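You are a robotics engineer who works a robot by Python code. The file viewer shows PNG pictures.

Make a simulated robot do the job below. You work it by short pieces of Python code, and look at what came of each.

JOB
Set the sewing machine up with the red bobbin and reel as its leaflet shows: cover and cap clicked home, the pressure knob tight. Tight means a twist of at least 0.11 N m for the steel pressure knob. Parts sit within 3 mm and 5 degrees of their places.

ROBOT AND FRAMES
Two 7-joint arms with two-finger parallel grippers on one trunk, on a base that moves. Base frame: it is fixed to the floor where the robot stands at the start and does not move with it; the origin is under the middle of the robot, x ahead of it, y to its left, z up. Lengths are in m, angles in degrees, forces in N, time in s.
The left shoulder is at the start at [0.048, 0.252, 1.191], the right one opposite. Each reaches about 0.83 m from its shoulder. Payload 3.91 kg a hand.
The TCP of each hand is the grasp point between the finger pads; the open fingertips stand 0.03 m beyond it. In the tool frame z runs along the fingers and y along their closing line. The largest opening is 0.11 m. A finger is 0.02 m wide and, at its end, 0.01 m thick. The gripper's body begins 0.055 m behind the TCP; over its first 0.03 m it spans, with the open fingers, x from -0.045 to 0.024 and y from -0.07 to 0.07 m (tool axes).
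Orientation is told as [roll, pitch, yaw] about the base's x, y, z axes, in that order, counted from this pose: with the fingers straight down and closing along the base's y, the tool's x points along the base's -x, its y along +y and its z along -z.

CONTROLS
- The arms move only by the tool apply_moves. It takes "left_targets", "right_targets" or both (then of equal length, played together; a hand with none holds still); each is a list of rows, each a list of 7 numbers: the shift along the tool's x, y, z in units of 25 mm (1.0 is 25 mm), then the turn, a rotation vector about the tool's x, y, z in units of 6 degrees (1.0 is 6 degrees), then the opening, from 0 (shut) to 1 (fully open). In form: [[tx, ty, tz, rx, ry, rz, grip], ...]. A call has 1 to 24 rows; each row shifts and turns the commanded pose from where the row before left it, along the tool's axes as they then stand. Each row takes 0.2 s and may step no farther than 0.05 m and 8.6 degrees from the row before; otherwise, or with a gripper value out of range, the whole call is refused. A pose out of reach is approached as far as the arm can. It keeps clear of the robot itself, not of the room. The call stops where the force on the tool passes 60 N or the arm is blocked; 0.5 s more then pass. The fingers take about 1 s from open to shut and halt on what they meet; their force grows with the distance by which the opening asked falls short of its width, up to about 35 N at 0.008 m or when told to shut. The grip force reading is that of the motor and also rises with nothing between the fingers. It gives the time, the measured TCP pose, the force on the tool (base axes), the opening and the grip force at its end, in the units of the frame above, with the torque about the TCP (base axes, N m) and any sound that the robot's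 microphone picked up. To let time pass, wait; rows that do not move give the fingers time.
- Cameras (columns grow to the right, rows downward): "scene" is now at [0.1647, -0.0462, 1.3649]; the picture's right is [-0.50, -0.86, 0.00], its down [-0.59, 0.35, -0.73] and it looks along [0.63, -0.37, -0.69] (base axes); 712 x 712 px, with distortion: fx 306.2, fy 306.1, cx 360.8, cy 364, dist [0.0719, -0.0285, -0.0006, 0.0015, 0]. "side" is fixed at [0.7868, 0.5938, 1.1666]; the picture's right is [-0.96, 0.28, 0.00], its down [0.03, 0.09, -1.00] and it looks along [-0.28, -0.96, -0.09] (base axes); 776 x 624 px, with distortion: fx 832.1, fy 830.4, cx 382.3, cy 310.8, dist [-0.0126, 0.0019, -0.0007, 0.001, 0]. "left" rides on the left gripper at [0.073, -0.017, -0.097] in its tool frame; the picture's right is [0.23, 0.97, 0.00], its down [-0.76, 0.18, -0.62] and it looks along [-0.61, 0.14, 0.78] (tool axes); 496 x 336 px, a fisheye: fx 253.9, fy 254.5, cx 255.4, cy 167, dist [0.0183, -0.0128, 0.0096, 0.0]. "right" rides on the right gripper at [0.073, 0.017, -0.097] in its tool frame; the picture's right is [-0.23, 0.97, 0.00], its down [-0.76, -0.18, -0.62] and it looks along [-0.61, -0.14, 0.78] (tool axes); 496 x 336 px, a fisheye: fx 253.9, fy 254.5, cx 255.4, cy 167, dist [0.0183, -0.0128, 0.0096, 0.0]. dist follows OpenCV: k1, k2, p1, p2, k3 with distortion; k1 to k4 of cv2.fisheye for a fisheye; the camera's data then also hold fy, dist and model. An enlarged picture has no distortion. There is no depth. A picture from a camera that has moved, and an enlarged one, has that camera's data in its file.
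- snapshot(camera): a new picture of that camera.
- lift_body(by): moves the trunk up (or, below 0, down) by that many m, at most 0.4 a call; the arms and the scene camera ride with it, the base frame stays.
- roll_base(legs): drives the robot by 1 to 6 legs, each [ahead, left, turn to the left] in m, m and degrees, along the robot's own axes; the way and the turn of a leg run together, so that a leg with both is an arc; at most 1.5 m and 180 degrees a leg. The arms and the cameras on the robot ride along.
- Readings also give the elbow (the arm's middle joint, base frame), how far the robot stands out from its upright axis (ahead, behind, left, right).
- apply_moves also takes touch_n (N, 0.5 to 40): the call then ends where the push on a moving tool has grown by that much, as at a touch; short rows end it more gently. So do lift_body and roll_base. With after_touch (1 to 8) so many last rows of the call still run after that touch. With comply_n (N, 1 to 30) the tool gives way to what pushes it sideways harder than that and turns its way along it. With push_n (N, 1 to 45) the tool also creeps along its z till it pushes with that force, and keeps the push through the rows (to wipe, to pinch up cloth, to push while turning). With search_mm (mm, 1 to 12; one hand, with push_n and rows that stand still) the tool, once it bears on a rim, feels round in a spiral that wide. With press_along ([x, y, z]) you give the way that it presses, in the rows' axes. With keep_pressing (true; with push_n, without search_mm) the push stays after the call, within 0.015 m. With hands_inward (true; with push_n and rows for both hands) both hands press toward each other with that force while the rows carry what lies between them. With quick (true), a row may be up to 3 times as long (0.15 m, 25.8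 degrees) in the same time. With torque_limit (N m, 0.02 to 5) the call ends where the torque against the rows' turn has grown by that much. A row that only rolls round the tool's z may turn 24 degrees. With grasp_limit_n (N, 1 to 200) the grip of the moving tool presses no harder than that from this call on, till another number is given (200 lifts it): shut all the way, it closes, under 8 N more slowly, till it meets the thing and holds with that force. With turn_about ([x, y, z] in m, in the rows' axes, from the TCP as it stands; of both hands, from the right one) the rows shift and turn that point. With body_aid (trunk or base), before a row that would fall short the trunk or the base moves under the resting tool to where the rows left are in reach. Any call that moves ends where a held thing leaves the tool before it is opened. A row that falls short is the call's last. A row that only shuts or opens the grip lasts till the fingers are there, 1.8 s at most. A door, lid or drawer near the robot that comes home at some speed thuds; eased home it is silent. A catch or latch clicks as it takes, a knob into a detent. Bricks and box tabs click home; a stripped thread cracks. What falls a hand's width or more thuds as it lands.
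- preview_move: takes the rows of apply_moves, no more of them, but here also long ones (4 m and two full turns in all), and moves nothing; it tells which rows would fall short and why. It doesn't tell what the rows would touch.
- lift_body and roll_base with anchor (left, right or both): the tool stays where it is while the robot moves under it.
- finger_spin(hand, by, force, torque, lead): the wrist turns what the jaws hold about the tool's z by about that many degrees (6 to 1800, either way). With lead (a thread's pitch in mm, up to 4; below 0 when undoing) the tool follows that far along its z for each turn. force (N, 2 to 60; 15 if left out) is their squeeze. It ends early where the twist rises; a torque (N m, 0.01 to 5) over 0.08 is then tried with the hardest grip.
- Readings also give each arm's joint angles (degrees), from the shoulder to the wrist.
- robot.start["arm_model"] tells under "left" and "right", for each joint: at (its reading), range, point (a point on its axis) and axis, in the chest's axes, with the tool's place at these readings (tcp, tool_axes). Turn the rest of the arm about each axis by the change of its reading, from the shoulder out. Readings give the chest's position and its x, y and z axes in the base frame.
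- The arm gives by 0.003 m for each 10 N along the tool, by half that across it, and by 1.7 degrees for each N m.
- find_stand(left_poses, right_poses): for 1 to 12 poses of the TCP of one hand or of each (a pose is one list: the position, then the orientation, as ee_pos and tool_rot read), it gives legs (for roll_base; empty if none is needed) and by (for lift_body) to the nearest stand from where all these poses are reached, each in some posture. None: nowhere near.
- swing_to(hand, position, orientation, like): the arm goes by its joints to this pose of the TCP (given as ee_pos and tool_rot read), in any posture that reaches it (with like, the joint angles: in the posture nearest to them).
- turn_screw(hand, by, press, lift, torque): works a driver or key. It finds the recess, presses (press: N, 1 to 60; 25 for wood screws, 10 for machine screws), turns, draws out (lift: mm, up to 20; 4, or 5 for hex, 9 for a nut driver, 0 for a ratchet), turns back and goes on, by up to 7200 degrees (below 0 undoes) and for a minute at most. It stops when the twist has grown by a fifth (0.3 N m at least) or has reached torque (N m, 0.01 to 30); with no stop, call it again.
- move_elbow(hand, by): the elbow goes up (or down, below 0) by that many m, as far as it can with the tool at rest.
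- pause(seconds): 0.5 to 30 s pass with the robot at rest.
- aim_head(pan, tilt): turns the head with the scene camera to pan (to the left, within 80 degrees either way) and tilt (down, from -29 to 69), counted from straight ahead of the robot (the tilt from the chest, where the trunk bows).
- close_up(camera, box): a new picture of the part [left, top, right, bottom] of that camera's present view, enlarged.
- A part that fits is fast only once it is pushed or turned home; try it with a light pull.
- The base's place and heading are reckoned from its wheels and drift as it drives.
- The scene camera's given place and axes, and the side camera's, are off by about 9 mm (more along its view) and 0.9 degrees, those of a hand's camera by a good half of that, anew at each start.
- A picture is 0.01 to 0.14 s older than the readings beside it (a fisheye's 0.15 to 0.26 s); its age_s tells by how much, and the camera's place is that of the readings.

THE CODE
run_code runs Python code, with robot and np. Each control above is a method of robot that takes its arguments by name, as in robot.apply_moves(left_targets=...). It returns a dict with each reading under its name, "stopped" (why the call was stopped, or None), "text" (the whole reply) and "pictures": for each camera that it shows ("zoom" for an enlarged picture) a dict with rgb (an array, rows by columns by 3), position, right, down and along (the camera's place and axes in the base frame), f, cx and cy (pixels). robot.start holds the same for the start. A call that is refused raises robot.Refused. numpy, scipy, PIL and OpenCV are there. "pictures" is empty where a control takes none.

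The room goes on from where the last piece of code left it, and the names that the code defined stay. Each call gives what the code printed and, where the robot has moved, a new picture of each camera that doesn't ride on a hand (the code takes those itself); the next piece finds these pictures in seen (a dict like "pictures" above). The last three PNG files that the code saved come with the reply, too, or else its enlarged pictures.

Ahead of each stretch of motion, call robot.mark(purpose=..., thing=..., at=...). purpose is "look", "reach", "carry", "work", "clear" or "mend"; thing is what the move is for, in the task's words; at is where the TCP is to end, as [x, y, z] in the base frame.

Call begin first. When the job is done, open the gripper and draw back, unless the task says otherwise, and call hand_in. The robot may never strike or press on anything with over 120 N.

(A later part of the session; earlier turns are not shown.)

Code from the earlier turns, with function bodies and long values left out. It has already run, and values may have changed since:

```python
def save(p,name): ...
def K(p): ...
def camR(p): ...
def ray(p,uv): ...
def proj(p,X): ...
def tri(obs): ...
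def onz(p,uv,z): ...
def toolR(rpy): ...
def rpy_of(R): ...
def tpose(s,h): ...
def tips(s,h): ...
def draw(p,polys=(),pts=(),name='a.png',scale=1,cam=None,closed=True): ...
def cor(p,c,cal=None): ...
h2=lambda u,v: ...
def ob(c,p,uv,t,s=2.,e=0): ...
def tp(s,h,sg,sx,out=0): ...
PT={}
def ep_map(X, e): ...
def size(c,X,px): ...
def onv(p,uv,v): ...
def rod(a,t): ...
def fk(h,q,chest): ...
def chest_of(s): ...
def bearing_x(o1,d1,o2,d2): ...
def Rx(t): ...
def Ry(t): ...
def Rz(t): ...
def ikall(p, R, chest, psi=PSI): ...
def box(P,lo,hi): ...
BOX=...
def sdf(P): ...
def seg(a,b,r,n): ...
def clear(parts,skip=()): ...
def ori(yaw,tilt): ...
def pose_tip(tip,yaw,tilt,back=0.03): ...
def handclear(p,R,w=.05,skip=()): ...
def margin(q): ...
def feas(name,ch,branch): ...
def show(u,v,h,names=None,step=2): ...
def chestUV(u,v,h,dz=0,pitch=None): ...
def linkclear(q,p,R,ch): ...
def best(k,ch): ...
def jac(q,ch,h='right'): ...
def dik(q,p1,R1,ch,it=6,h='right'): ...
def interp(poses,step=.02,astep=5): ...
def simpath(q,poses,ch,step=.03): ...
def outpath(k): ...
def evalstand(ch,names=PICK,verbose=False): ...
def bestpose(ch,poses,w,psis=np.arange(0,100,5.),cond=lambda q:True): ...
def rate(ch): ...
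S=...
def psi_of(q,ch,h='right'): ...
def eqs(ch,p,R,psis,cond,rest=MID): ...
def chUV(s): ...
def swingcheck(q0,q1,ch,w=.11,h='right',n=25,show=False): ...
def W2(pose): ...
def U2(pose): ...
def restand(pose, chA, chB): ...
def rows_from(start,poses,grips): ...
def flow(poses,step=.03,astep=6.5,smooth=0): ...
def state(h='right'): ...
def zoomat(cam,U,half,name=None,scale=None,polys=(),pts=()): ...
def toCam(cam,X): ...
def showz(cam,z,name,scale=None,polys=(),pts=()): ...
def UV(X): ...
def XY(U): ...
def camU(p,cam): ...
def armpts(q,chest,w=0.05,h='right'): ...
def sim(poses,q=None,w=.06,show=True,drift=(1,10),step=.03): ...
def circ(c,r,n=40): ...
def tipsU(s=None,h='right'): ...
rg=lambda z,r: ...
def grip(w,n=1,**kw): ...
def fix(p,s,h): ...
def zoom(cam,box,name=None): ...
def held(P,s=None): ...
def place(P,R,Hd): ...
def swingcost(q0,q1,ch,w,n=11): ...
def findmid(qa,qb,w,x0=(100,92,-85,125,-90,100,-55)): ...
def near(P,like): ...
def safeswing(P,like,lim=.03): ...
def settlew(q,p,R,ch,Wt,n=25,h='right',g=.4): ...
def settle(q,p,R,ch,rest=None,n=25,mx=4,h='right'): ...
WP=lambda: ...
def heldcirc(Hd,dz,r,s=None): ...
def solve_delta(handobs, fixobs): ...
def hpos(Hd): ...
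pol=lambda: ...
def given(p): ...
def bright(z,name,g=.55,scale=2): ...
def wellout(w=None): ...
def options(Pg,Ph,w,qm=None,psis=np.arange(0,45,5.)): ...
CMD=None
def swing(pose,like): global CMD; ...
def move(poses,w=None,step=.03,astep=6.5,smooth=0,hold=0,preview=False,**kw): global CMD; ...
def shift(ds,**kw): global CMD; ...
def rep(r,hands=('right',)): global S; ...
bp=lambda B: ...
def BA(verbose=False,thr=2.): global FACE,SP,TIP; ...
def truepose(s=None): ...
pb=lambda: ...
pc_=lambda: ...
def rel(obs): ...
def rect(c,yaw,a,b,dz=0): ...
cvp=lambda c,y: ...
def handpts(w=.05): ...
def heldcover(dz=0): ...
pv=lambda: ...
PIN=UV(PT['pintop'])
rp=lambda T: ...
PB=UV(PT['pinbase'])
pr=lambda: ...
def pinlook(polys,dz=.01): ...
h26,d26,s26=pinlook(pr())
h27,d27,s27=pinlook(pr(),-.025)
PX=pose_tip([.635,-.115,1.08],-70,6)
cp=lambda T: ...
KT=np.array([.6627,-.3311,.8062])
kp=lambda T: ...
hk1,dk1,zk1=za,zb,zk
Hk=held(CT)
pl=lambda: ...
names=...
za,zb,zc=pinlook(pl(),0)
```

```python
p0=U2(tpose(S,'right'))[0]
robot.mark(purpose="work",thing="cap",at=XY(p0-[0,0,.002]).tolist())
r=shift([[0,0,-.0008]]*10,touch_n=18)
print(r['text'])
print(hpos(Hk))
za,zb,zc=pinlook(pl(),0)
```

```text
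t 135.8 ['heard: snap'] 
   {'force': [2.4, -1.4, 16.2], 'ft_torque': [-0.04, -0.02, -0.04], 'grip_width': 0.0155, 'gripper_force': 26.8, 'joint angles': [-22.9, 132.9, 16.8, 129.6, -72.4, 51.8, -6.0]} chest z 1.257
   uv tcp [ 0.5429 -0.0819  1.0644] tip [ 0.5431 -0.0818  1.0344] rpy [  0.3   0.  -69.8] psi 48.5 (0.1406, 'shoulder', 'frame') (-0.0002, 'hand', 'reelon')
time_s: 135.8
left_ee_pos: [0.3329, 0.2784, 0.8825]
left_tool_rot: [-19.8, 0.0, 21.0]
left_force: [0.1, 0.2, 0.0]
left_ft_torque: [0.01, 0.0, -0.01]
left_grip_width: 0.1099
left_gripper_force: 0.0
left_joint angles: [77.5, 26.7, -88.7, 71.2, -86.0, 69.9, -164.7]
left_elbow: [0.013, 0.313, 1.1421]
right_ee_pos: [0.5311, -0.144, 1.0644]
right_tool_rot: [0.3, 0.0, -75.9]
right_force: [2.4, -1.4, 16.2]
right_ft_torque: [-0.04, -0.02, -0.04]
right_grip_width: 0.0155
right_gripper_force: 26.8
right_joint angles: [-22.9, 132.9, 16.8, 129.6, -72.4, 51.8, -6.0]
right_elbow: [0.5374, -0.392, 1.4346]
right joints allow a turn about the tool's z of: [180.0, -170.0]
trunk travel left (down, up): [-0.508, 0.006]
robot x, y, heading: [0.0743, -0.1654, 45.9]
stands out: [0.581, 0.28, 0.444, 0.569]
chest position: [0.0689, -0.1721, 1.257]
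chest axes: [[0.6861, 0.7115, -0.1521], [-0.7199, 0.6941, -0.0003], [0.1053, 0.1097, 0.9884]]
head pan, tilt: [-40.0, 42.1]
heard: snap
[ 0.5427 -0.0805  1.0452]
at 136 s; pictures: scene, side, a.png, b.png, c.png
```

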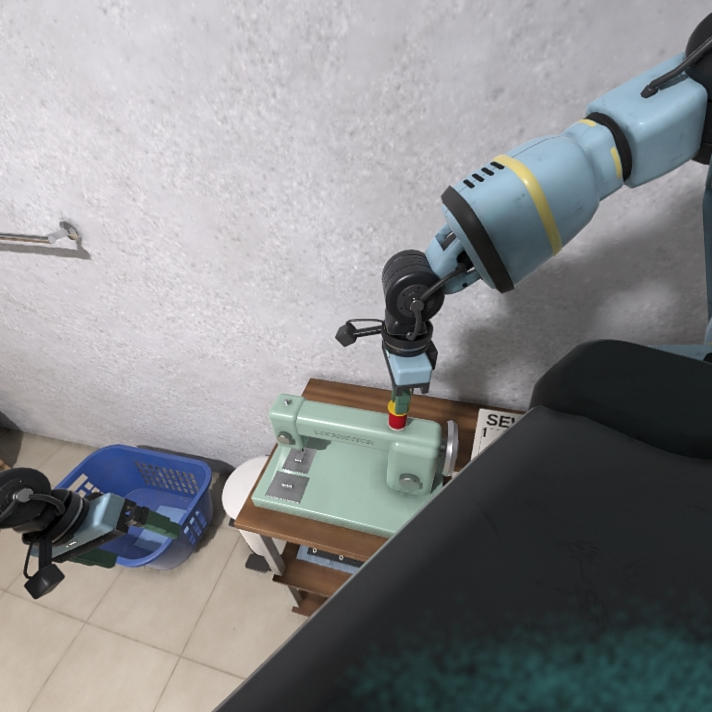

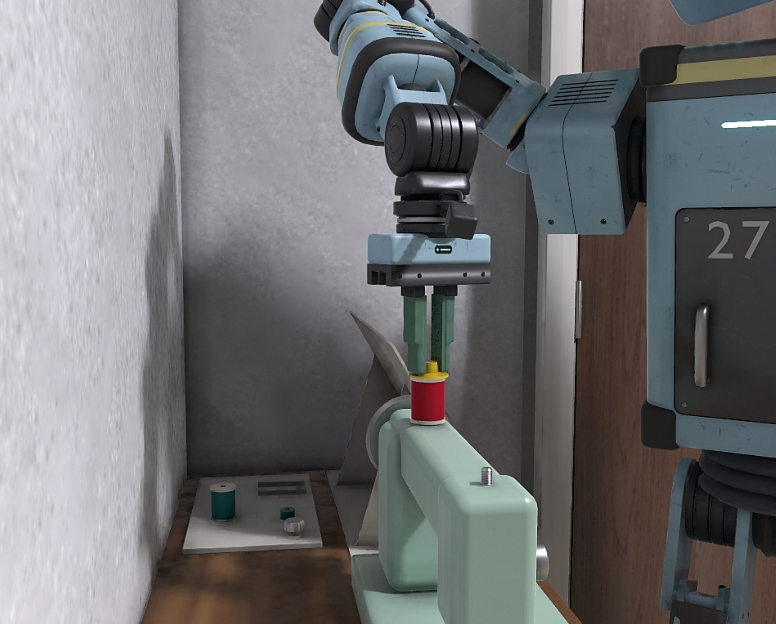

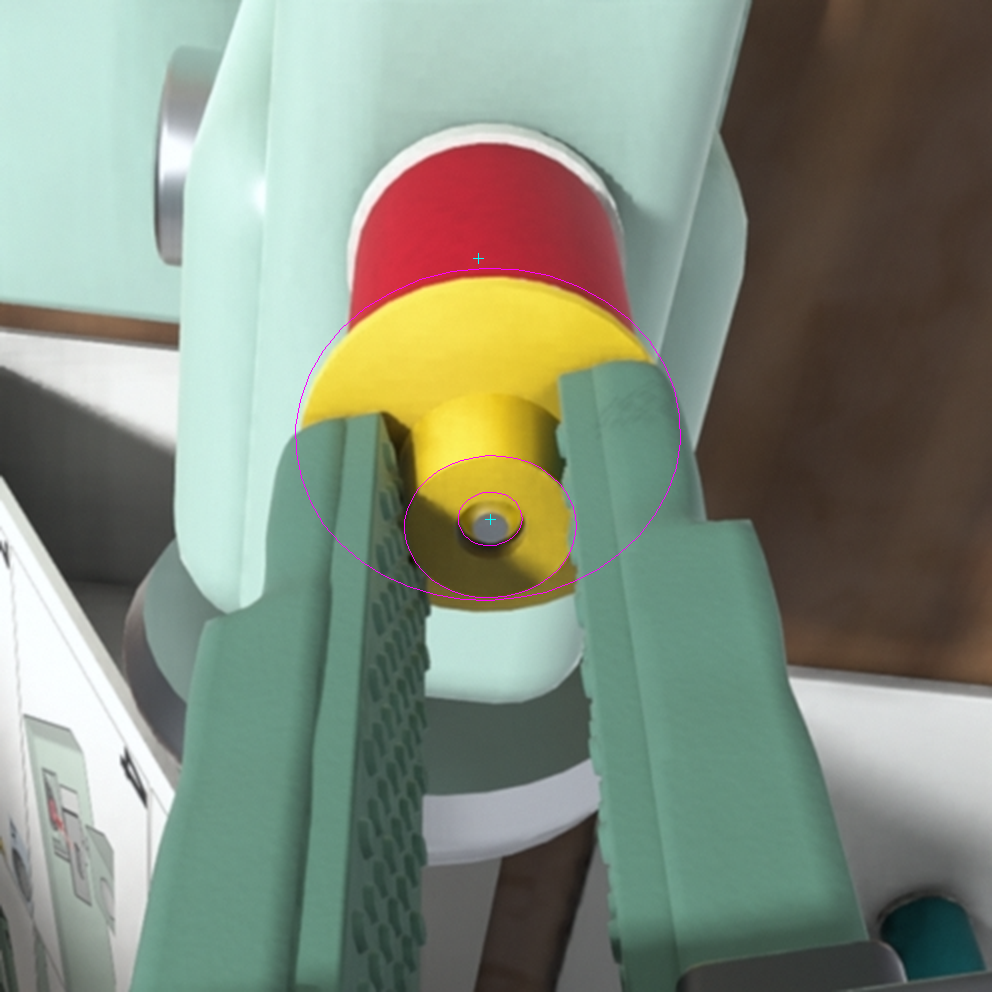

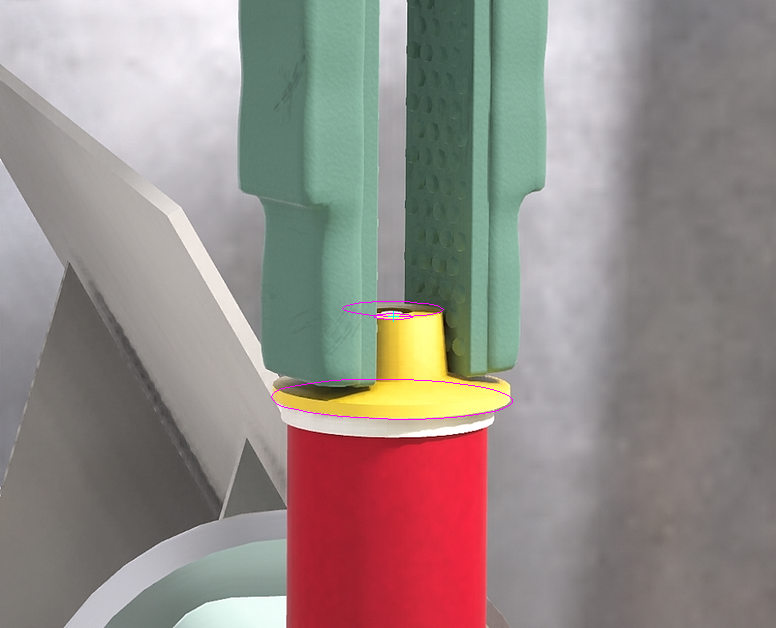

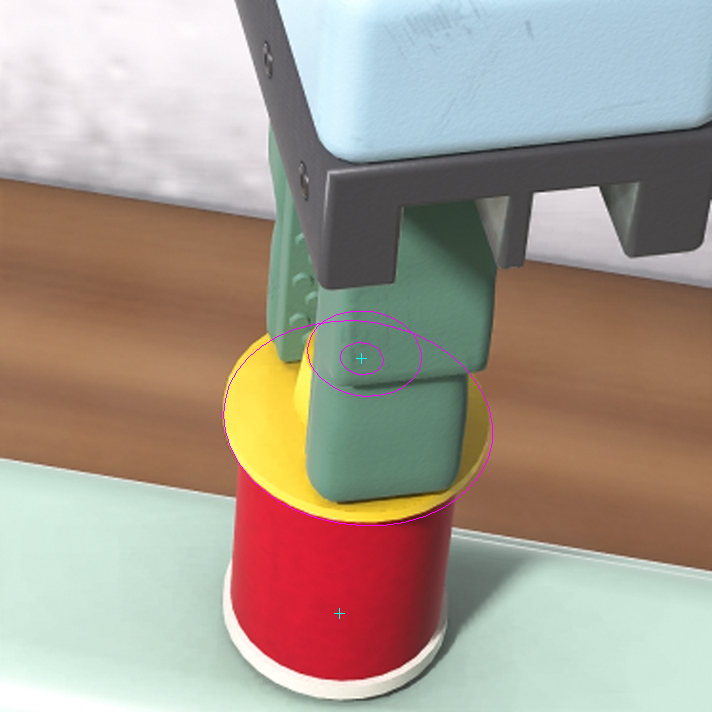

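```python
r=shift([[0,0,.0025],[0,0,.002],[0,0,.0012],[0,0,.0008]],hold=3)
zb=zoomat('side',PIN,52,'b.png')
```

```text
t 137.3 [] 
   {'force': [1.2, 2.4, -0.9], 'mean force': [1.7, 2.56, -1.45], 'ft_torque': [0.04, -0.07, -0.04], 'grip_width': 0.0155, 'gripper_force': 26.7, 'joint angles': [-22.6, 132.8, 16.7, 129.8, -72.4, 51.8, -5.9]} chest z 1.2567
   uv tcp [ 0.543  -0.0819  1.0645] tip [ 0.5431 -0.0818  1.0345] rpy [  0.2   0.1 -69.8] psi 48.5 (0.1402, 'shoulder', 'frame') (-0.0001, 'hand', 'reelon')
at 137 s; pictures: scene, side, b.png
```

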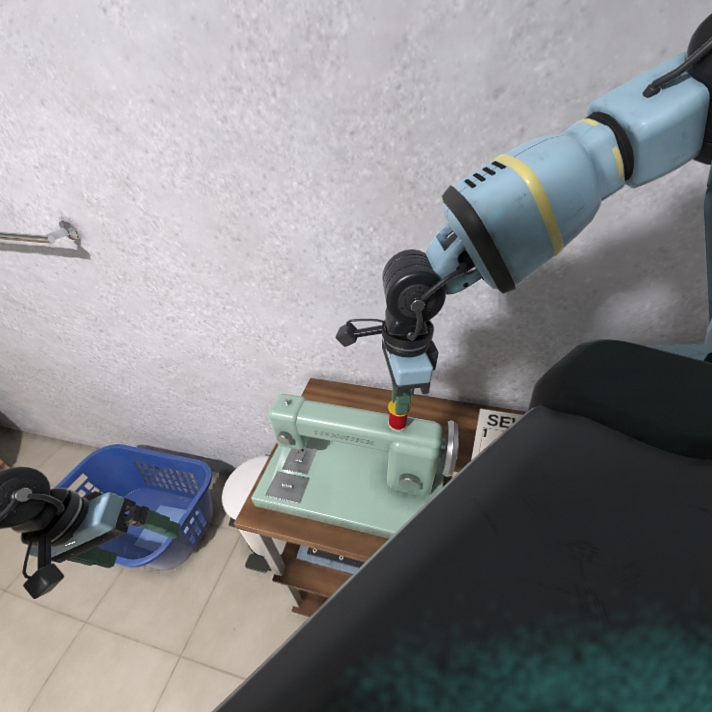

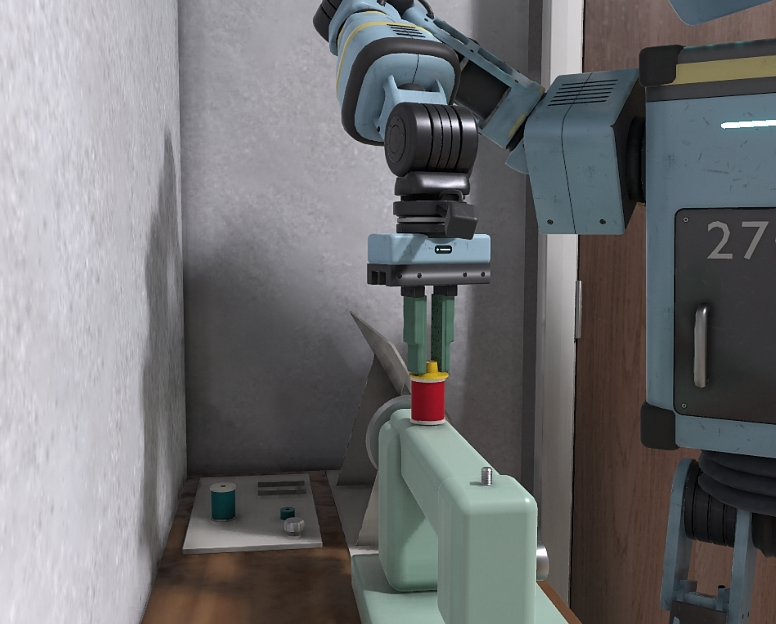

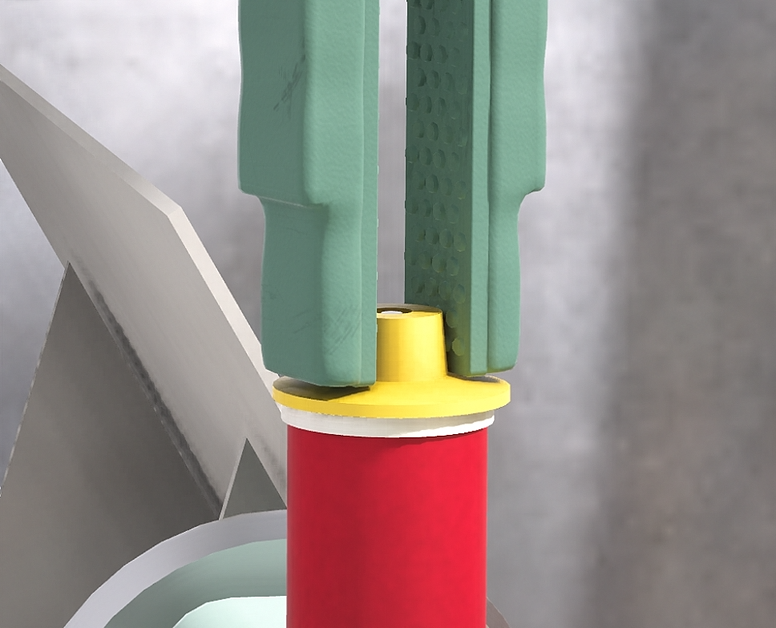

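```python
r=shift([[0,0,.0006]],hold=3)
zb=zoomat('side',PIN,52,'a.png')
ST=UV(PT['studtop']); print(ST)
dkn=zoomat('side',KT,40,'b.png',polys=kp(KT),pts=[KT])
dst=zoomat('side',ST+[0,0,.01],60,'c.png',polys=[circ(ST,.004)],pts=[ST])
print(robot.start['arm_model']['right'])
```

```text
t 138.2 [] 
   {'force': [2.1, 1.0, -3.8], 'mean force': [2.2, 0.85, -3.56], 'ft_torque': [0.02, -0.1, -0.02], 'grip_width': 0.0155, 'gripper_force': 26.9, 'joint angles': [-22.7, 132.9, 16.8, 129.7, -72.3, 51.9, -5.9]} chest z 1.2567
   uv tcp [ 0.543  -0.0819  1.0645] tip [ 0.5431 -0.0818  1.0345] rpy [  0.1   0.  -69.9] psi 48.5 (0.1399, 'shoulder', 'frame') (-0.0001, 'hand', 'reelon')
[0.5447 0.133  1.0009]
{'at': [40.66, 140.04, -14.83, 129.54, 134.79, -71.05, 15.79], 'range': [[-66.0, 170.0], [-23.0, 147.0], [-147.0, 147.0], [2.0, 144.0], [-164.0, 164.0], [-115.0, 115.0], [-172.0, 172.0]], 'point': [[0.02, -0.182, 0.0], [0.02, -0.252, 0.0], [-0.0299, -0.3161, 0.058], [-0.121, -0.4716, 0.2087], [-0.0215, -0.4649, 0.2337], [0.1803, -0.4111, 0.2377], [0.1998, -0.4111, 0.1863]], 'axis': [[0.0, -1.0, 0.0], [-0.7586, 0.0, -0.6516], [-0.4994, -0.6423, 0.5814], [-0.2105, 0.741, 0.6377], [0.966, 0.2577, 0.0194], [0.2547, -0.9621, 0.0971], [0.3551, -0.0004, -0.9348]], 'slides': [False, False, False, False, False, False, False], 'tcp': [0.2477, -0.4112, 0.0601], 'tool_axes': [[-0.9348, -0.0004, -0.3551], [-0.0003, 1.0, -0.0005], [0.3551, -0.0004, -0.9348]]}
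at 138 s; pictures: scene, side, a.png, b.png, c.png
```

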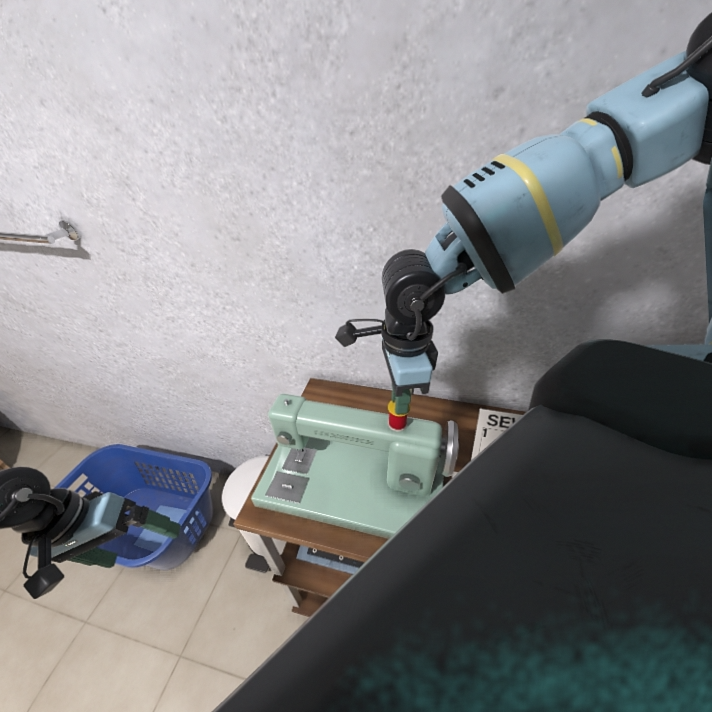

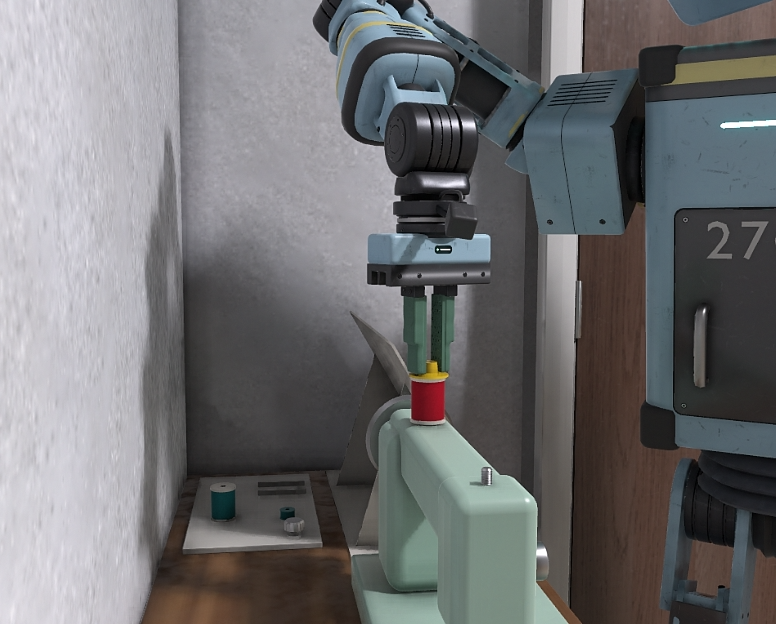

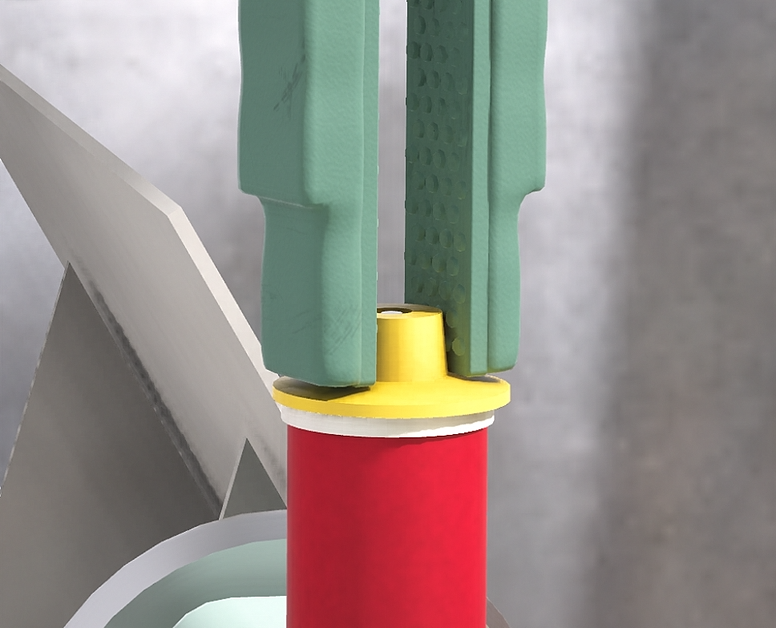

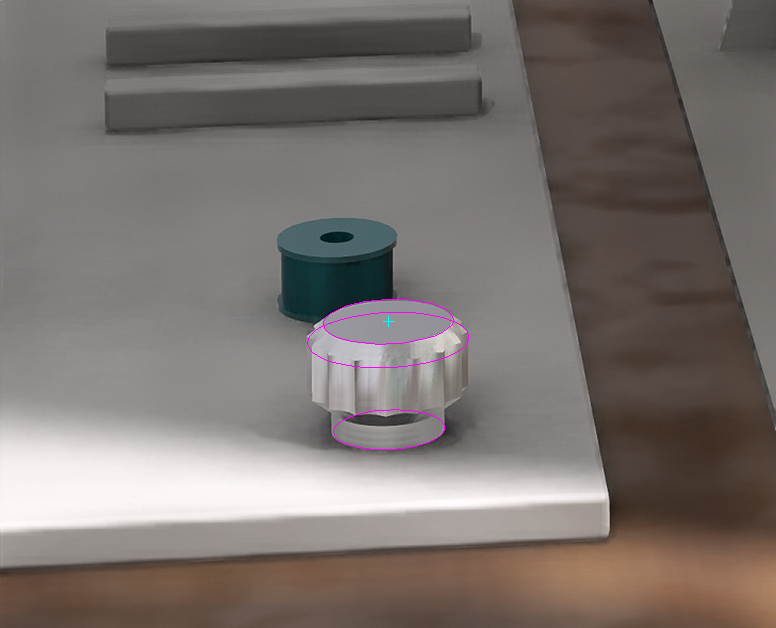

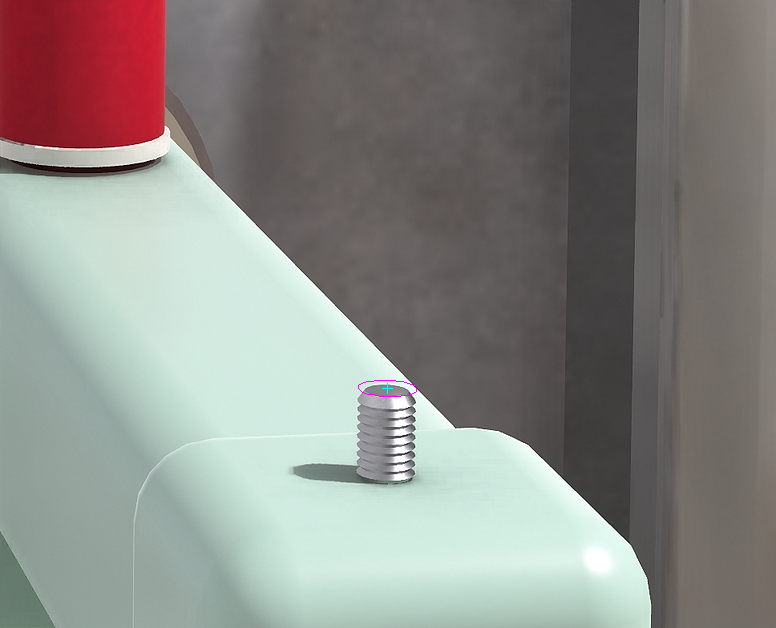

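```python
ch=chUV(S)
d=solve_delta([],[(camU(zk1,'right'),KT,np.array(h2(556,535)),2.),(camU(dkn,'side'),KT,np.array((389,322.)),1.5)])
KT=KT+d; print(KT)
BOX['reelon']=([0.523,-0.1,0.98],[0.563,-0.06,1.046])
QX=sim([pose_tip([.545,-.081,1.065],-70,0),PX],w=.04)
for yaw in (-80,-70,-60,-50):
    print('yaw',yaw)
    options(pose_tip([KT[0],KT[1],.7925],yaw,0),pose_tip([KT[0],KT[1],.825],yaw,0),.045,qm=QX,psis=np.arange(10,45,5.))
```

```text
delta mm [ 0.17 -0.86 -0.5 ] +- [0.19 0.4  0.32] res [-1.4  0.4 -1.3  0.6]
[ 0.6629 -0.332   0.8057]
 drift 1 [-16. 128.  13. 116. -67.  67. -24.] psi 53 (0.1399, 'shoulder', 'frame') (0.0052, 'hand', 'reelon') margin 15 err 0.0
 drift 10 [-16. 128.  13. 116. -67.  67. -24.] psi 53 (0.1399, 'shoulder', 'frame') (0.0052, 'hand', 'reelon') margin 15 err 0.0
yaw -80
10.0 [-38. 122. -30. 109. -73.   9. -37.] ((0.018, 'hand', 'wheel'), np.float64(0.046), np.float64(0.0))  drift 0 [-49. 122. -23. 105. -75.   5. -33.] psi 6 (0.0552, 'wrist', 'leaflet') (0.0357, 'hand', 'strut2') margin 17 err 0.0
15.0 [-34. 118. -30. 109. -81.  13. -32.] ((0.0247, 'hand', 'wheel'), np.float64(0.044), np.float64(0.0))  drift 0 [-45. 116. -22. 105. -86.  12. -27.] psi 14 (0.0545, 'wrist', 'leaflet') (0.0357, 'hand', 'strut2') margin 21 err 0.0
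20.0 [-29. 115. -31. 109. -85.  17. -30.] ((0.0294, 'hand', 'wheel'), np.float64(0.043), np.float64(0.0))  drift 0 [-38. 110. -22. 105. -92.  19. -26.] psi 23 (0.0532, 'fore', 'leaflet') (0.0357, 'hand', 'strut2') margin 28 err 0.0
25.0 [-24. 112. -32. 109. -89.  22. -30.] ((0.0343, 'hand', 'wheel'), np.float64(0.043), np.float64(0.0))  drift 0 [-31. 105. -24. 105. -95.  25. -27.] psi 30 (0.0459, 'fore', 'leaflet') (0.0357, 'hand', 'strut2') margin 35 err 0.0
30.0 [-18. 108. -35. 109. -91.  26. -30.] ((0.0405, 'hand', 'wheel'), np.float64(0.043), np.float64(0.0))  drift 0 [-22. 101. -29. 105. -98.  30. -28.] psi 36 (0.0397, 'fore', 'leaflet') (0.0357, 'hand', 'strut2') margin 37 err 0.0
35.0 [-10. 105. -40. 109. -94.  30. -30.] ((0.0423, 'hand', 'strut2'), np.float64(0.046), np.float64(0.0))  drift 0 [-12.  98. -37. 105. -99.  33. -29.] psi 40 (0.0352, 'fore', 'leaflet') (0.0357, 'hand', 'strut2') margin 37 err 0.0
40.0 [  2. 103. -48. 109. -96.  34. -31.] ((0.0423, 'hand', 'strut2'), np.float64(0.053), np.float64(0.0))  drift 0 [   1.   96.  -47.  105. -100.   35.  -30.] psi 43 (0.0317, 'fore', 'leaflet') (0.0357, 'hand', 'strut2') margin 37 err 0.0
yaw -70
10.0 [-38. 122. -30. 109. -73.   9. -47.] ((0.0172, 'hand', 'wheel'), np.float64(0.046), np.float64(0.0))  drift 0 [-49. 122. -23. 105. -75.   5. -43.] psi 6 (0.0552, 'wrist', 'leaflet') (0.0415, 'hand', 'strut2') margin 17 err 0.0
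15.0 [-34. 118. -30. 109. -81.  13. -42.] ((0.0239, 'hand', 'wheel'), np.float64(0.044), np.float64(0.0))  drift 0 [-45. 116. -22. 105. -86.  12. -37.] psi 14 (0.0545, 'wrist', 'leaflet') (0.0415, 'hand', 'strut2') margin 21 err 0.0
20.0 [-29. 115. -31. 109. -85.  17. -40.] ((0.0294, 'hand', 'wheel'), np.float64(0.043), np.float64(0.0))  drift 0 [-38. 110. -22. 105. -92.  19. -36.] psi 23 (0.0532, 'fore', 'leaflet') (0.0415, 'hand', 'strut2') margin 28 err 0.0
25.0 [-24. 112. -32. 109. -89.  22. -40.] ((0.0349, 'hand', 'wheel'), np.float64(0.043), np.float64(0.0))  drift 0 [-31. 105. -24. 105. -95.  25. -37.] psi 30 (0.0459, 'fore', 'leaflet') (0.0415, 'hand', 'strut2') margin 35 err 0.0
30.0 [-18. 108. -35. 109. -91.  26. -40.] ((0.0417, 'hand', 'wheel'), np.float64(0.043), np.float64(0.0))  drift 0 [-22. 101. -29. 105. -98.  30. -38.] psi 36 (0.0397, 'fore', 'leaflet') (0.0415, 'hand', 'strut2') margin 37 err 0.0
35.0 [-10. 105. -40. 109. -94.  30. -40.] ((0.0469, 'hand', 'strut2'), np.float64(0.046), np.float64(0.0))  drift 0 [-12.  98. -37. 105. -99.  33. -39.] psi 40 (0.0352, 'fore', 'leaflet') (0.0415, 'hand', 'strut2') margin 37 err 0.0
40.0 [  2. 103. -48. 109. -96.  34. -41.] ((0.0469, 'hand', 'strut2'), np.float64(0.053), np.float64(0.0))  drift 0 [   1.   96.  -47.  105. -100.   35.  -40.] psi 43 (0.0317, 'fore', 'leaflet') (0.0415, 'hand', 'strut2') margin 37 err 0.0
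yaw -60
10.0 [-38. 122. -30. 109. -73.   9. -57.] ((0.017, 'hand', 'wheel'), np.float64(0.046), np.float64(0.0))  drift 0 [-49. 122. -23. 105. -75.   5. -53.] psi 6 (0.0552, 'wrist', 'leaflet') (0.0485, 'hand', 'wheel') margin 17 err 0.0
15.0 [-34. 118. -30. 109. -81.  13. -52.] ((0.0237, 'hand', 'wheel'), np.float64(0.044), np.float64(0.0))  drift 0 [-45. 116. -22. 105. -86.  12. -47.] psi 14 (0.0545, 'wrist', 'leaflet') (0.0485, 'hand', 'wheel') margin 21 err 0.0
20.0 [-29. 115. -31. 109. -85.  17. -50.] ((0.0295, 'hand', 'wheel'), np.float64(0.043), np.float64(0.0))  drift 0 [-38. 110. -22. 105. -92.  19. -46.] psi 23 (0.0532, 'fore', 'leaflet') (0.0485, 'hand', 'wheel') margin 28 err 0.0
25.0 [-24. 112. -32. 109. -89.  22. -50.] ((0.0357, 'hand', 'wheel'), np.float64(0.043), np.float64(0.0))  drift 0 [-31. 105. -24. 105. -95.  25. -47.] psi 30 (0.0459, 'fore', 'leaflet') (0.0485, 'hand', 'wheel') margin 35 err 0.0
30.0 [-18. 108. -35. 109. -91.  26. -50.] ((0.0432, 'hand', 'wheel'), np.float64(0.043), np.float64(0.0))  drift 0 [-22. 101. -29. 105. -98.  30. -48.] psi 36 (0.0397, 'fore', 'leaflet') (0.0485, 'hand', 'wheel') margin 37 err 0.0
35.0 [-10. 105. -40. 109. -94.  30. -50.] ((0.0468, 'hand', 'wheel'), np.float64(0.046), np.float64(0.0))  drift 0 [-12.  98. -37. 105. -99.  33. -49.] psi 40 (0.0352, 'fore', 'leaflet') (0.0485, 'hand', 'wheel') margin 37 err 0.0
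40.0 [  2. 103. -48. 109. -96.  34. -51.] ((0.0485, 'hand', 'wheel'), np.float64(0.053), np.float64(0.0))  drift 0 [   1.   96.  -47.  105. -100.   35.  -50.] psi 43 (0.0317, 'fore', 'leaflet') (0.0485, 'hand', 'wheel') margin 37 err 0.0
yaw -50
10.0 [-38. 122. -30. 109. -73.   9. -67.] ((0.0175, 'hand', 'wheel'), np.float64(0.046), np.float64(0.0))  drift 0 [-49. 122. -23. 105. -75.   5. -63.] psi 6 (0.0552, 'wrist', 'leaflet') (0.0446, 'hand', 'wheel') margin 17 err 0.0
15.0 [-34. 118. -30. 109. -81.  13. -62.] ((0.0246, 'hand', 'wheel'), np.float64(0.044), np.float64(0.0))  drift 0 [-45. 116. -22. 105. -86.  12. -57.] psi 14 (0.0545, 'wrist', 'leaflet') (0.0446, 'hand', 'wheel') margin 21 err 0.0
20.0 [-29. 115. -31. 109. -85.  17. -60.] ((0.0298, 'hand', 'wheel'), np.float64(0.043), np.float64(0.0))  drift 0 [-38. 110. -22. 105. -92.  19. -56.] psi 23 (0.0532, 'fore', 'leaflet') (0.0446, 'hand', 'wheel') margin 28 err 0.0
25.0 [-24. 112. -32. 109. -89.  22. -60.] ((0.0322, 'hand', 'wheel'), np.float64(0.043), np.float64(0.0))  drift 0 [-31. 105. -24. 105. -95.  25. -57.] psi 30 (0.0459, 'fore', 'leaflet') (0.0446, 'hand', 'wheel') margin 35 err 0.0
30.0 [-18. 108. -35. 109. -91.  26. -60.] ((0.0349, 'hand', 'wheel'), np.float64(0.043), np.float64(0.0))  drift 0 [-22. 101. -29. 105. -98.  30. -58.] psi 36 (0.0397, 'fore', 'leaflet') (0.0446, 'hand', 'wheel') margin 37 err 0.0
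35.0 [-10. 105. -40. 109. -94.  30. -60.] ((0.0383, 'hand', 'wheel'), np.float64(0.046), np.float64(0.0))  drift 0 [-12.  98. -37. 105. -99.  33. -59.] psi 40 (0.0352, 'fore', 'leaflet') (0.0446, 'hand', 'wheel') margin 37 err 0.0
40.0 [  2. 103. -48. 109. -96.  34. -61.] ((0.0419, 'hand', 'wheel'), np.float64(0.053), np.float64(0.0))  drift 0 [   1.   96.  -47.  105. -100.   35.  -60.] psi 43 (0.0316, 'fore', 'leaflet') (0.0446, 'hand', 'wheel') margin 37 err 0.0
at 138 s; pictures: none, as the robot has not moved
```

```python
for yaw in (-70,0):
    P=pose_tip(ST+[0,0,.012],yaw,0)
    q,ps=ikall(*P,ch,np.arange(0,180,10.))
    for qq,pp in zip(q,ps):
        if margin(qq)>0 and qq[5]>0:
            A=armpts(qq,ch,.03); print(yaw,pp,qq.round(),round(margin(qq)),clear(A,('hand',)))
```

```text
-70 40.0 [ 130.   19. -144.   89.  -52.   54.  -14.] 3 (0.1399, 'shoulder', 'frame')
-70 50.0 [ 125.   24. -135.   89.  -62.   60.  -10.] 12 (0.1399, 'shoulder', 'frame')
-70 60.0 [ 119.   28. -125.   89.  -70.   67.   -6.] 22 (0.1399, 'shoulder', 'frame')
-70 70.0 [ 112.   32. -114.   89.  -78.   74.   -4.] 33 (0.1399, 'shoulder', 'frame')
-70 80.0 [ 105.   34. -102.   89.  -85.   81.   -3.] 34 (0.1399, 'shoulder', 'frame')
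-70 90.0 [ 97.  35. -90.  89. -92.  88.  -3.] 27 (0.135, 'elbow', 'leaflet')
-70 100.0 [ 89.  34. -78.  89. -99.  96.  -4.] 19 (0.1007, 'elbow', 'leaflet')
-70 110.0 [  81.   32.  -67.   89. -106.  103.   -5.] 12 (0.0673, 'elbow', 'leaflet')
-70 120.0 [  74.   29.  -56.   89. -113.  110.   -8.] 5 (0.0371, 'elbow', 'leaflet')
0 40.0 [ 130.   19. -144.   89.  -52.   54.  -84.] 3 (0.1399, 'shoulder', 'frame')
0 50.0 [ 125.   24. -135.   89.  -62.   60.  -80.] 12 (0.1399, 'shoulder', 'frame')
0 60.0 [ 119.   28. -125.   89.  -70.   67.  -76.] 22 (0.1399, 'shoulder', 'frame')
0 70.0 [ 112.   32. -114.   89.  -78.   74.  -74.] 33 (0.1399, 'shoulder', 'frame')
0 80.0 [ 105.   34. -102.   89.  -85.   81.  -73.] 34 (0.1399, 'shoulder', 'frame')
0 90.0 [ 97.  35. -90.  89. -92.  88. -73.] 27 (0.135, 'elbow', 'leaflet')
0 100.0 [ 89.  34. -78.  89. -99.  96. -74.] 19 (0.1007, 'elbow', 'leaflet')
0 110.0 [  81.   32.  -67.   89. -106.  103.  -75.] 12 (0.0673, 'elbow', 'leaflet')
0 120.0 [  74.   29.  -56.   89. -113.  110.  -78.] 5 (0.0371, 'elbow', 'leaflet')
at 138 s; pictures: none, as the robot has not moved
```

```python
robot.mark(purpose="clear",thing="cap",at=XY(PX[0]).tolist())
grip(.028)
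move([pose_tip([.5432,-.0818,1.068],-70,0),PX],w=.045,smooth=1,step=.025)
PHN=pose_tip([KT[0],KT[1],.825],-60,0)
robot.mark(purpose="reach",thing="pressure knob",at=XY(PHN[0]-[0,0,.0325]).tolist())
safeswing(PHN,[-20,109,-34,109,-90,25,-50])
print(CMD)
za=zoomat('right',KT,70,'a.png',polys=kp(KT),pts=[KT])
zb=zoomat('side',KT+[0,0,.015],52,'b.png',polys=kp(KT)+tipsU(),pts=[KT])
zc=zoomat('side',PIN-[0,0,.02],52,'c.png')
```

```text
t 139.2 [] 
   {'force': [0.5, -0.1, 0.9], 'mean force': [0.02, -0.38, 0.06], 'ft_torque': [-0.01, -0.03, -0.02], 'grip_width': 0.028, 'gripper_force': 0.0, 'joint angles': [-22.8, 133.0, 16.8, 129.7, -72.2, 51.9, -5.9]} chest z 1.2567
   uv tcp [ 0.5425 -0.0818  1.0646] tip [ 0.5426 -0.0818  1.0346] rpy [  0.1   0.  -69.9] psi 48.4 (0.1396, 'shoulder', 'frame') (-0.0007, 'hand', 'reelon')
t 141.0 [] 
   {'force': [-0.5, 0.2, -0.5], 'ft_torque': [-0.01, 0.0, 0.0], 'grip_width': 0.0449, 'gripper_force': 0.0, 'joint angles': [-16.0, 128.0, 12.5, 115.5, -66.0, 67.6, -25.2]} chest z 1.2567
   uv tcp [ 0.6353 -0.1129  1.1109] tip [ 0.6363 -0.1159  1.0811] rpy [ -0.3  -6.  -70.1] psi 52.6 (0.1398, 'shoulder', 'frame') (0.0553, 'hand', 'reelon')
   off target mm [ 1.4 -0.8  1.1]
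swing [-20. 109. -34. 109. -90.  24. -50.] ((0.0422, 'hand', 'wheel'), np.float64(0.043), np.float64(0.0))
t 143.2 [] 
   {'force': [0.2, 0.0, -0.2], 'ft_torque': [0.0, 0.03, -0.02], 'grip_width': 0.0449, 'gripper_force': 0.0, 'joint angles': [-19.2, 108.6, -34.4, 108.5, -90.9, 25.2, -50.1]} chest z 1.2581
   uv tcp [ 0.6634 -0.332   0.8553] tip [ 0.6635 -0.332   0.8253] rpy [  0.2   0.  -59.9] psi 29.6 (0.0557, 'wrist', 'leaflet') (0.0481, 'hand', 'wheel')
(array([ 0.6629, -0.332 ,  0.855 ]), array([[-0.5  ,  0.866,  0.   ],
       [ 0.866,  0.5  ,  0.   ],
       [ 0.   ,  0.   , -1.   ]]))
at 143 s; pictures: scene, side, a.png, b.png, c.png
```

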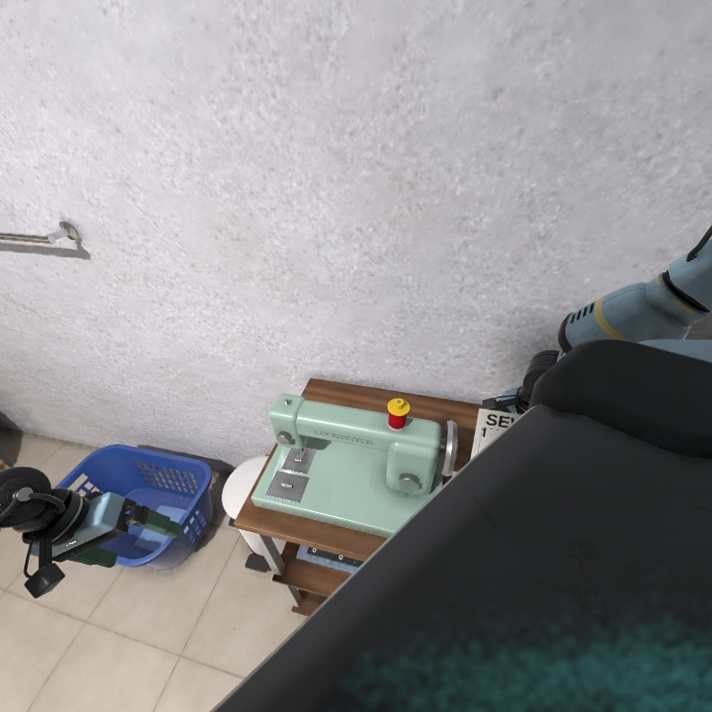

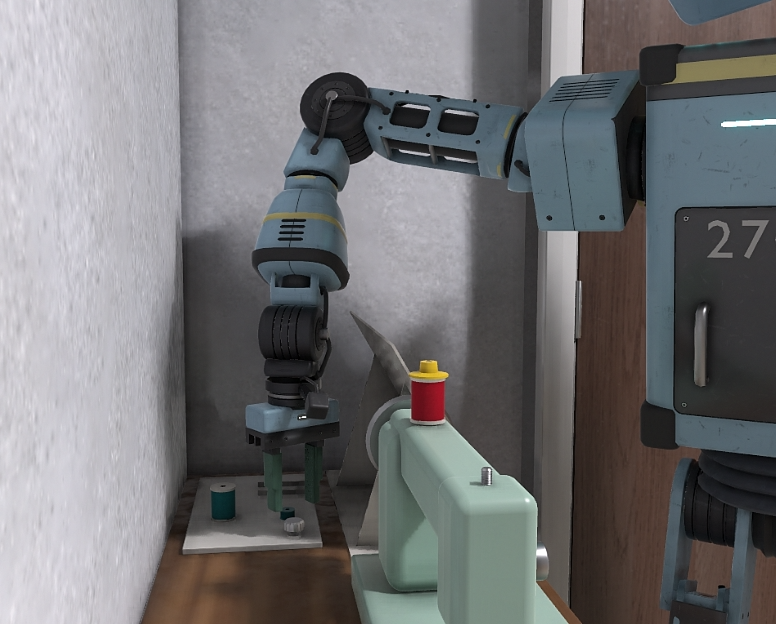

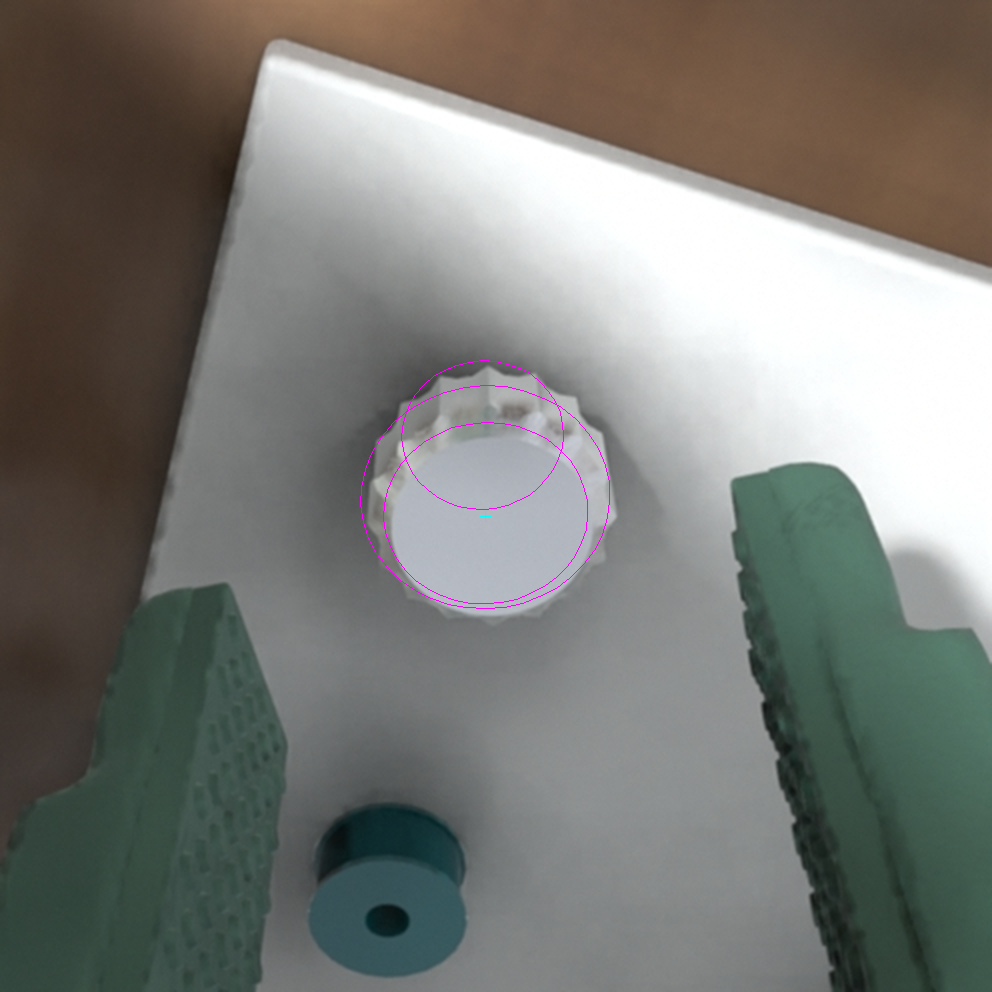

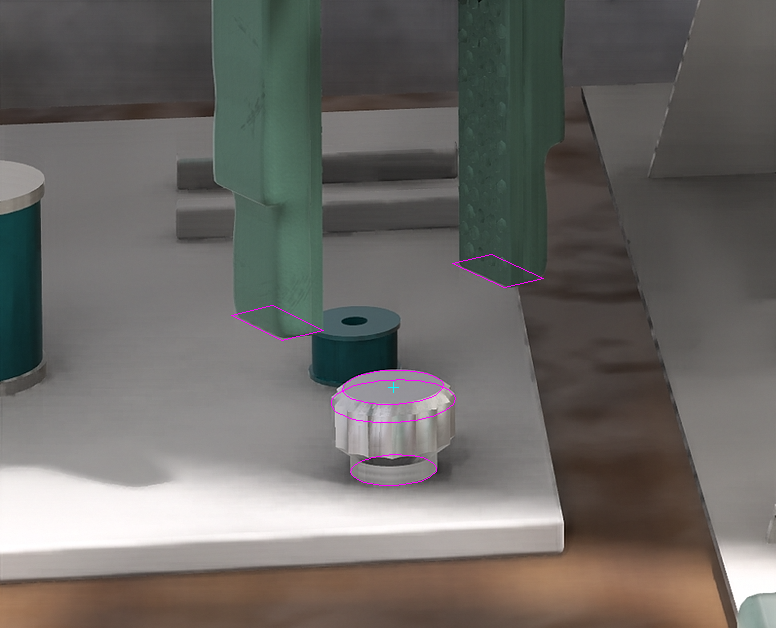

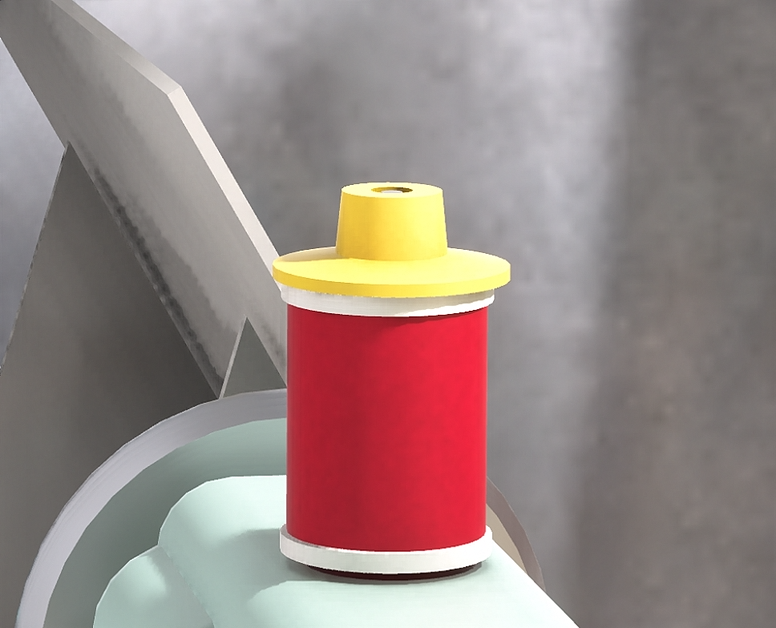

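```python
p,R=U2(tpose(S,'right'))
ax=[p+R[:,2]*t for t in (0.0493,.03,.017)]
za=zoomat('right',KT,70,'a.png',polys=kp(KT)[:1]+tipsU(),pts=ax)
```

```text
at 143 s; pictures: a.png
```

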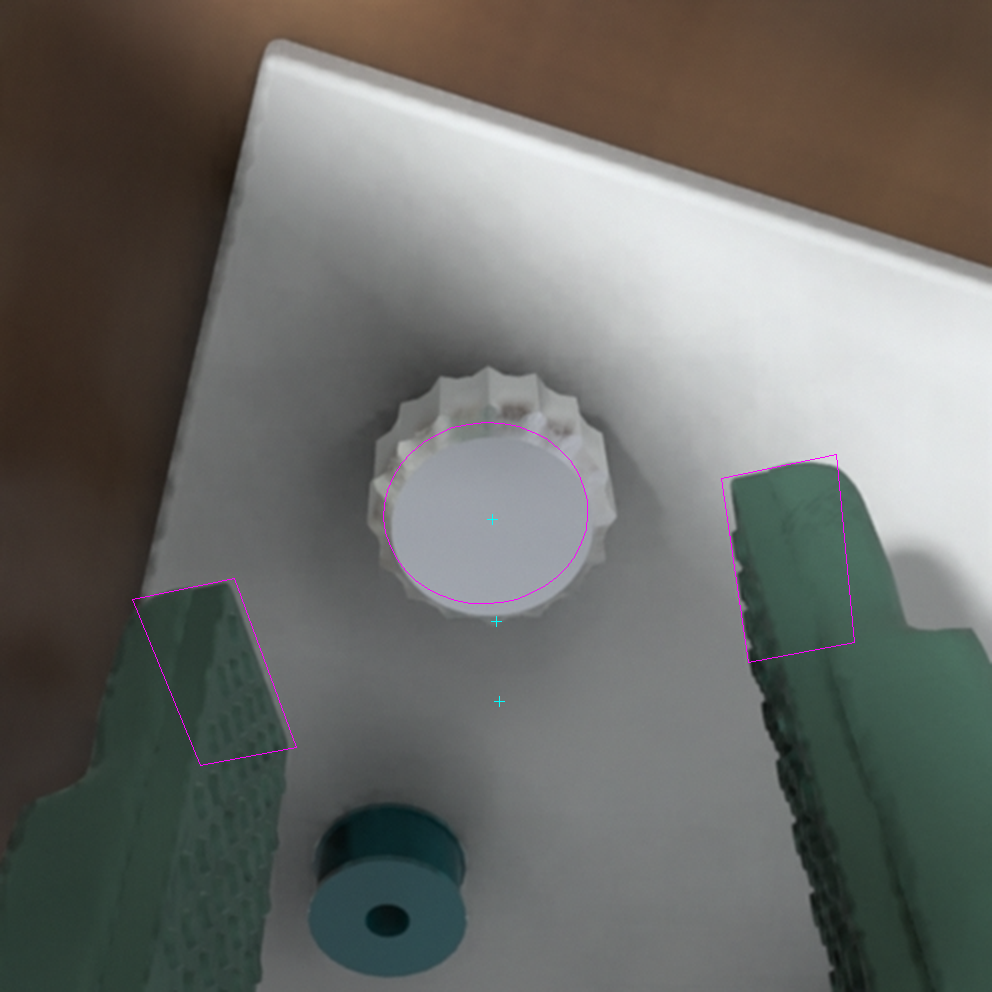

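```python
PGN=pose_tip([KT[0]+.0007,KT[1]-.0009,.7930],-60,0)
sim([PGN],w=.04,drift=(0,1))
move([PGN],w=.04,step=.012,hold=2)
p,R=U2(tpose(S,'right'))
ax=[p+R[:,2]*(p[2]-KT[2])]
za=zoomat('right',KT,70,'a.png',polys=[circ(ax[0],.0105)]+tipsU(),pts=ax)
zb=zoomat('side',KT,40,'b.png',polys=kp(KT)[:1]+tipsU(),pts=[KT])
```

```text
drift 0 [-23. 101. -28. 104. -97.  30. -50.] psi 36 (0.0398, 'fore', 'leaflet') (0.0489, 'hand', 'wheel') margin 38 err 0.0
 drift 1 [-11.  97. -37. 104. -99.  34. -51.] psi 41 (0.0343, 'fore', 'leaflet') (0.0489, 'hand', 'wheel') margin 38 err 0.0
t 144.7 [] 
   {'force': [-0.1, 0.6, -0.6], 'mean force': [0.01, -0.02, 0.12], 'ft_torque': [-0.03, -0.02, 0.0], 'grip_width': 0.04, 'gripper_force': 0.1, 'joint angles': [-22.6, 100.7, -28.7, 104.4, -97.1, 29.3, -49.1]} chest z 1.2581
   uv tcp [ 0.6638 -0.3332  0.8221] tip [ 0.6639 -0.3331  0.7921] rpy [  0.2   0.  -59.9] psi 35.8 (0.0391, 'fore', 'leaflet') (0.0491, 'hand', 'wheel')
   off target mm [ 0.3 -0.3 -0.9]
at 145 s; pictures: scene, side, a.png, b.png
```

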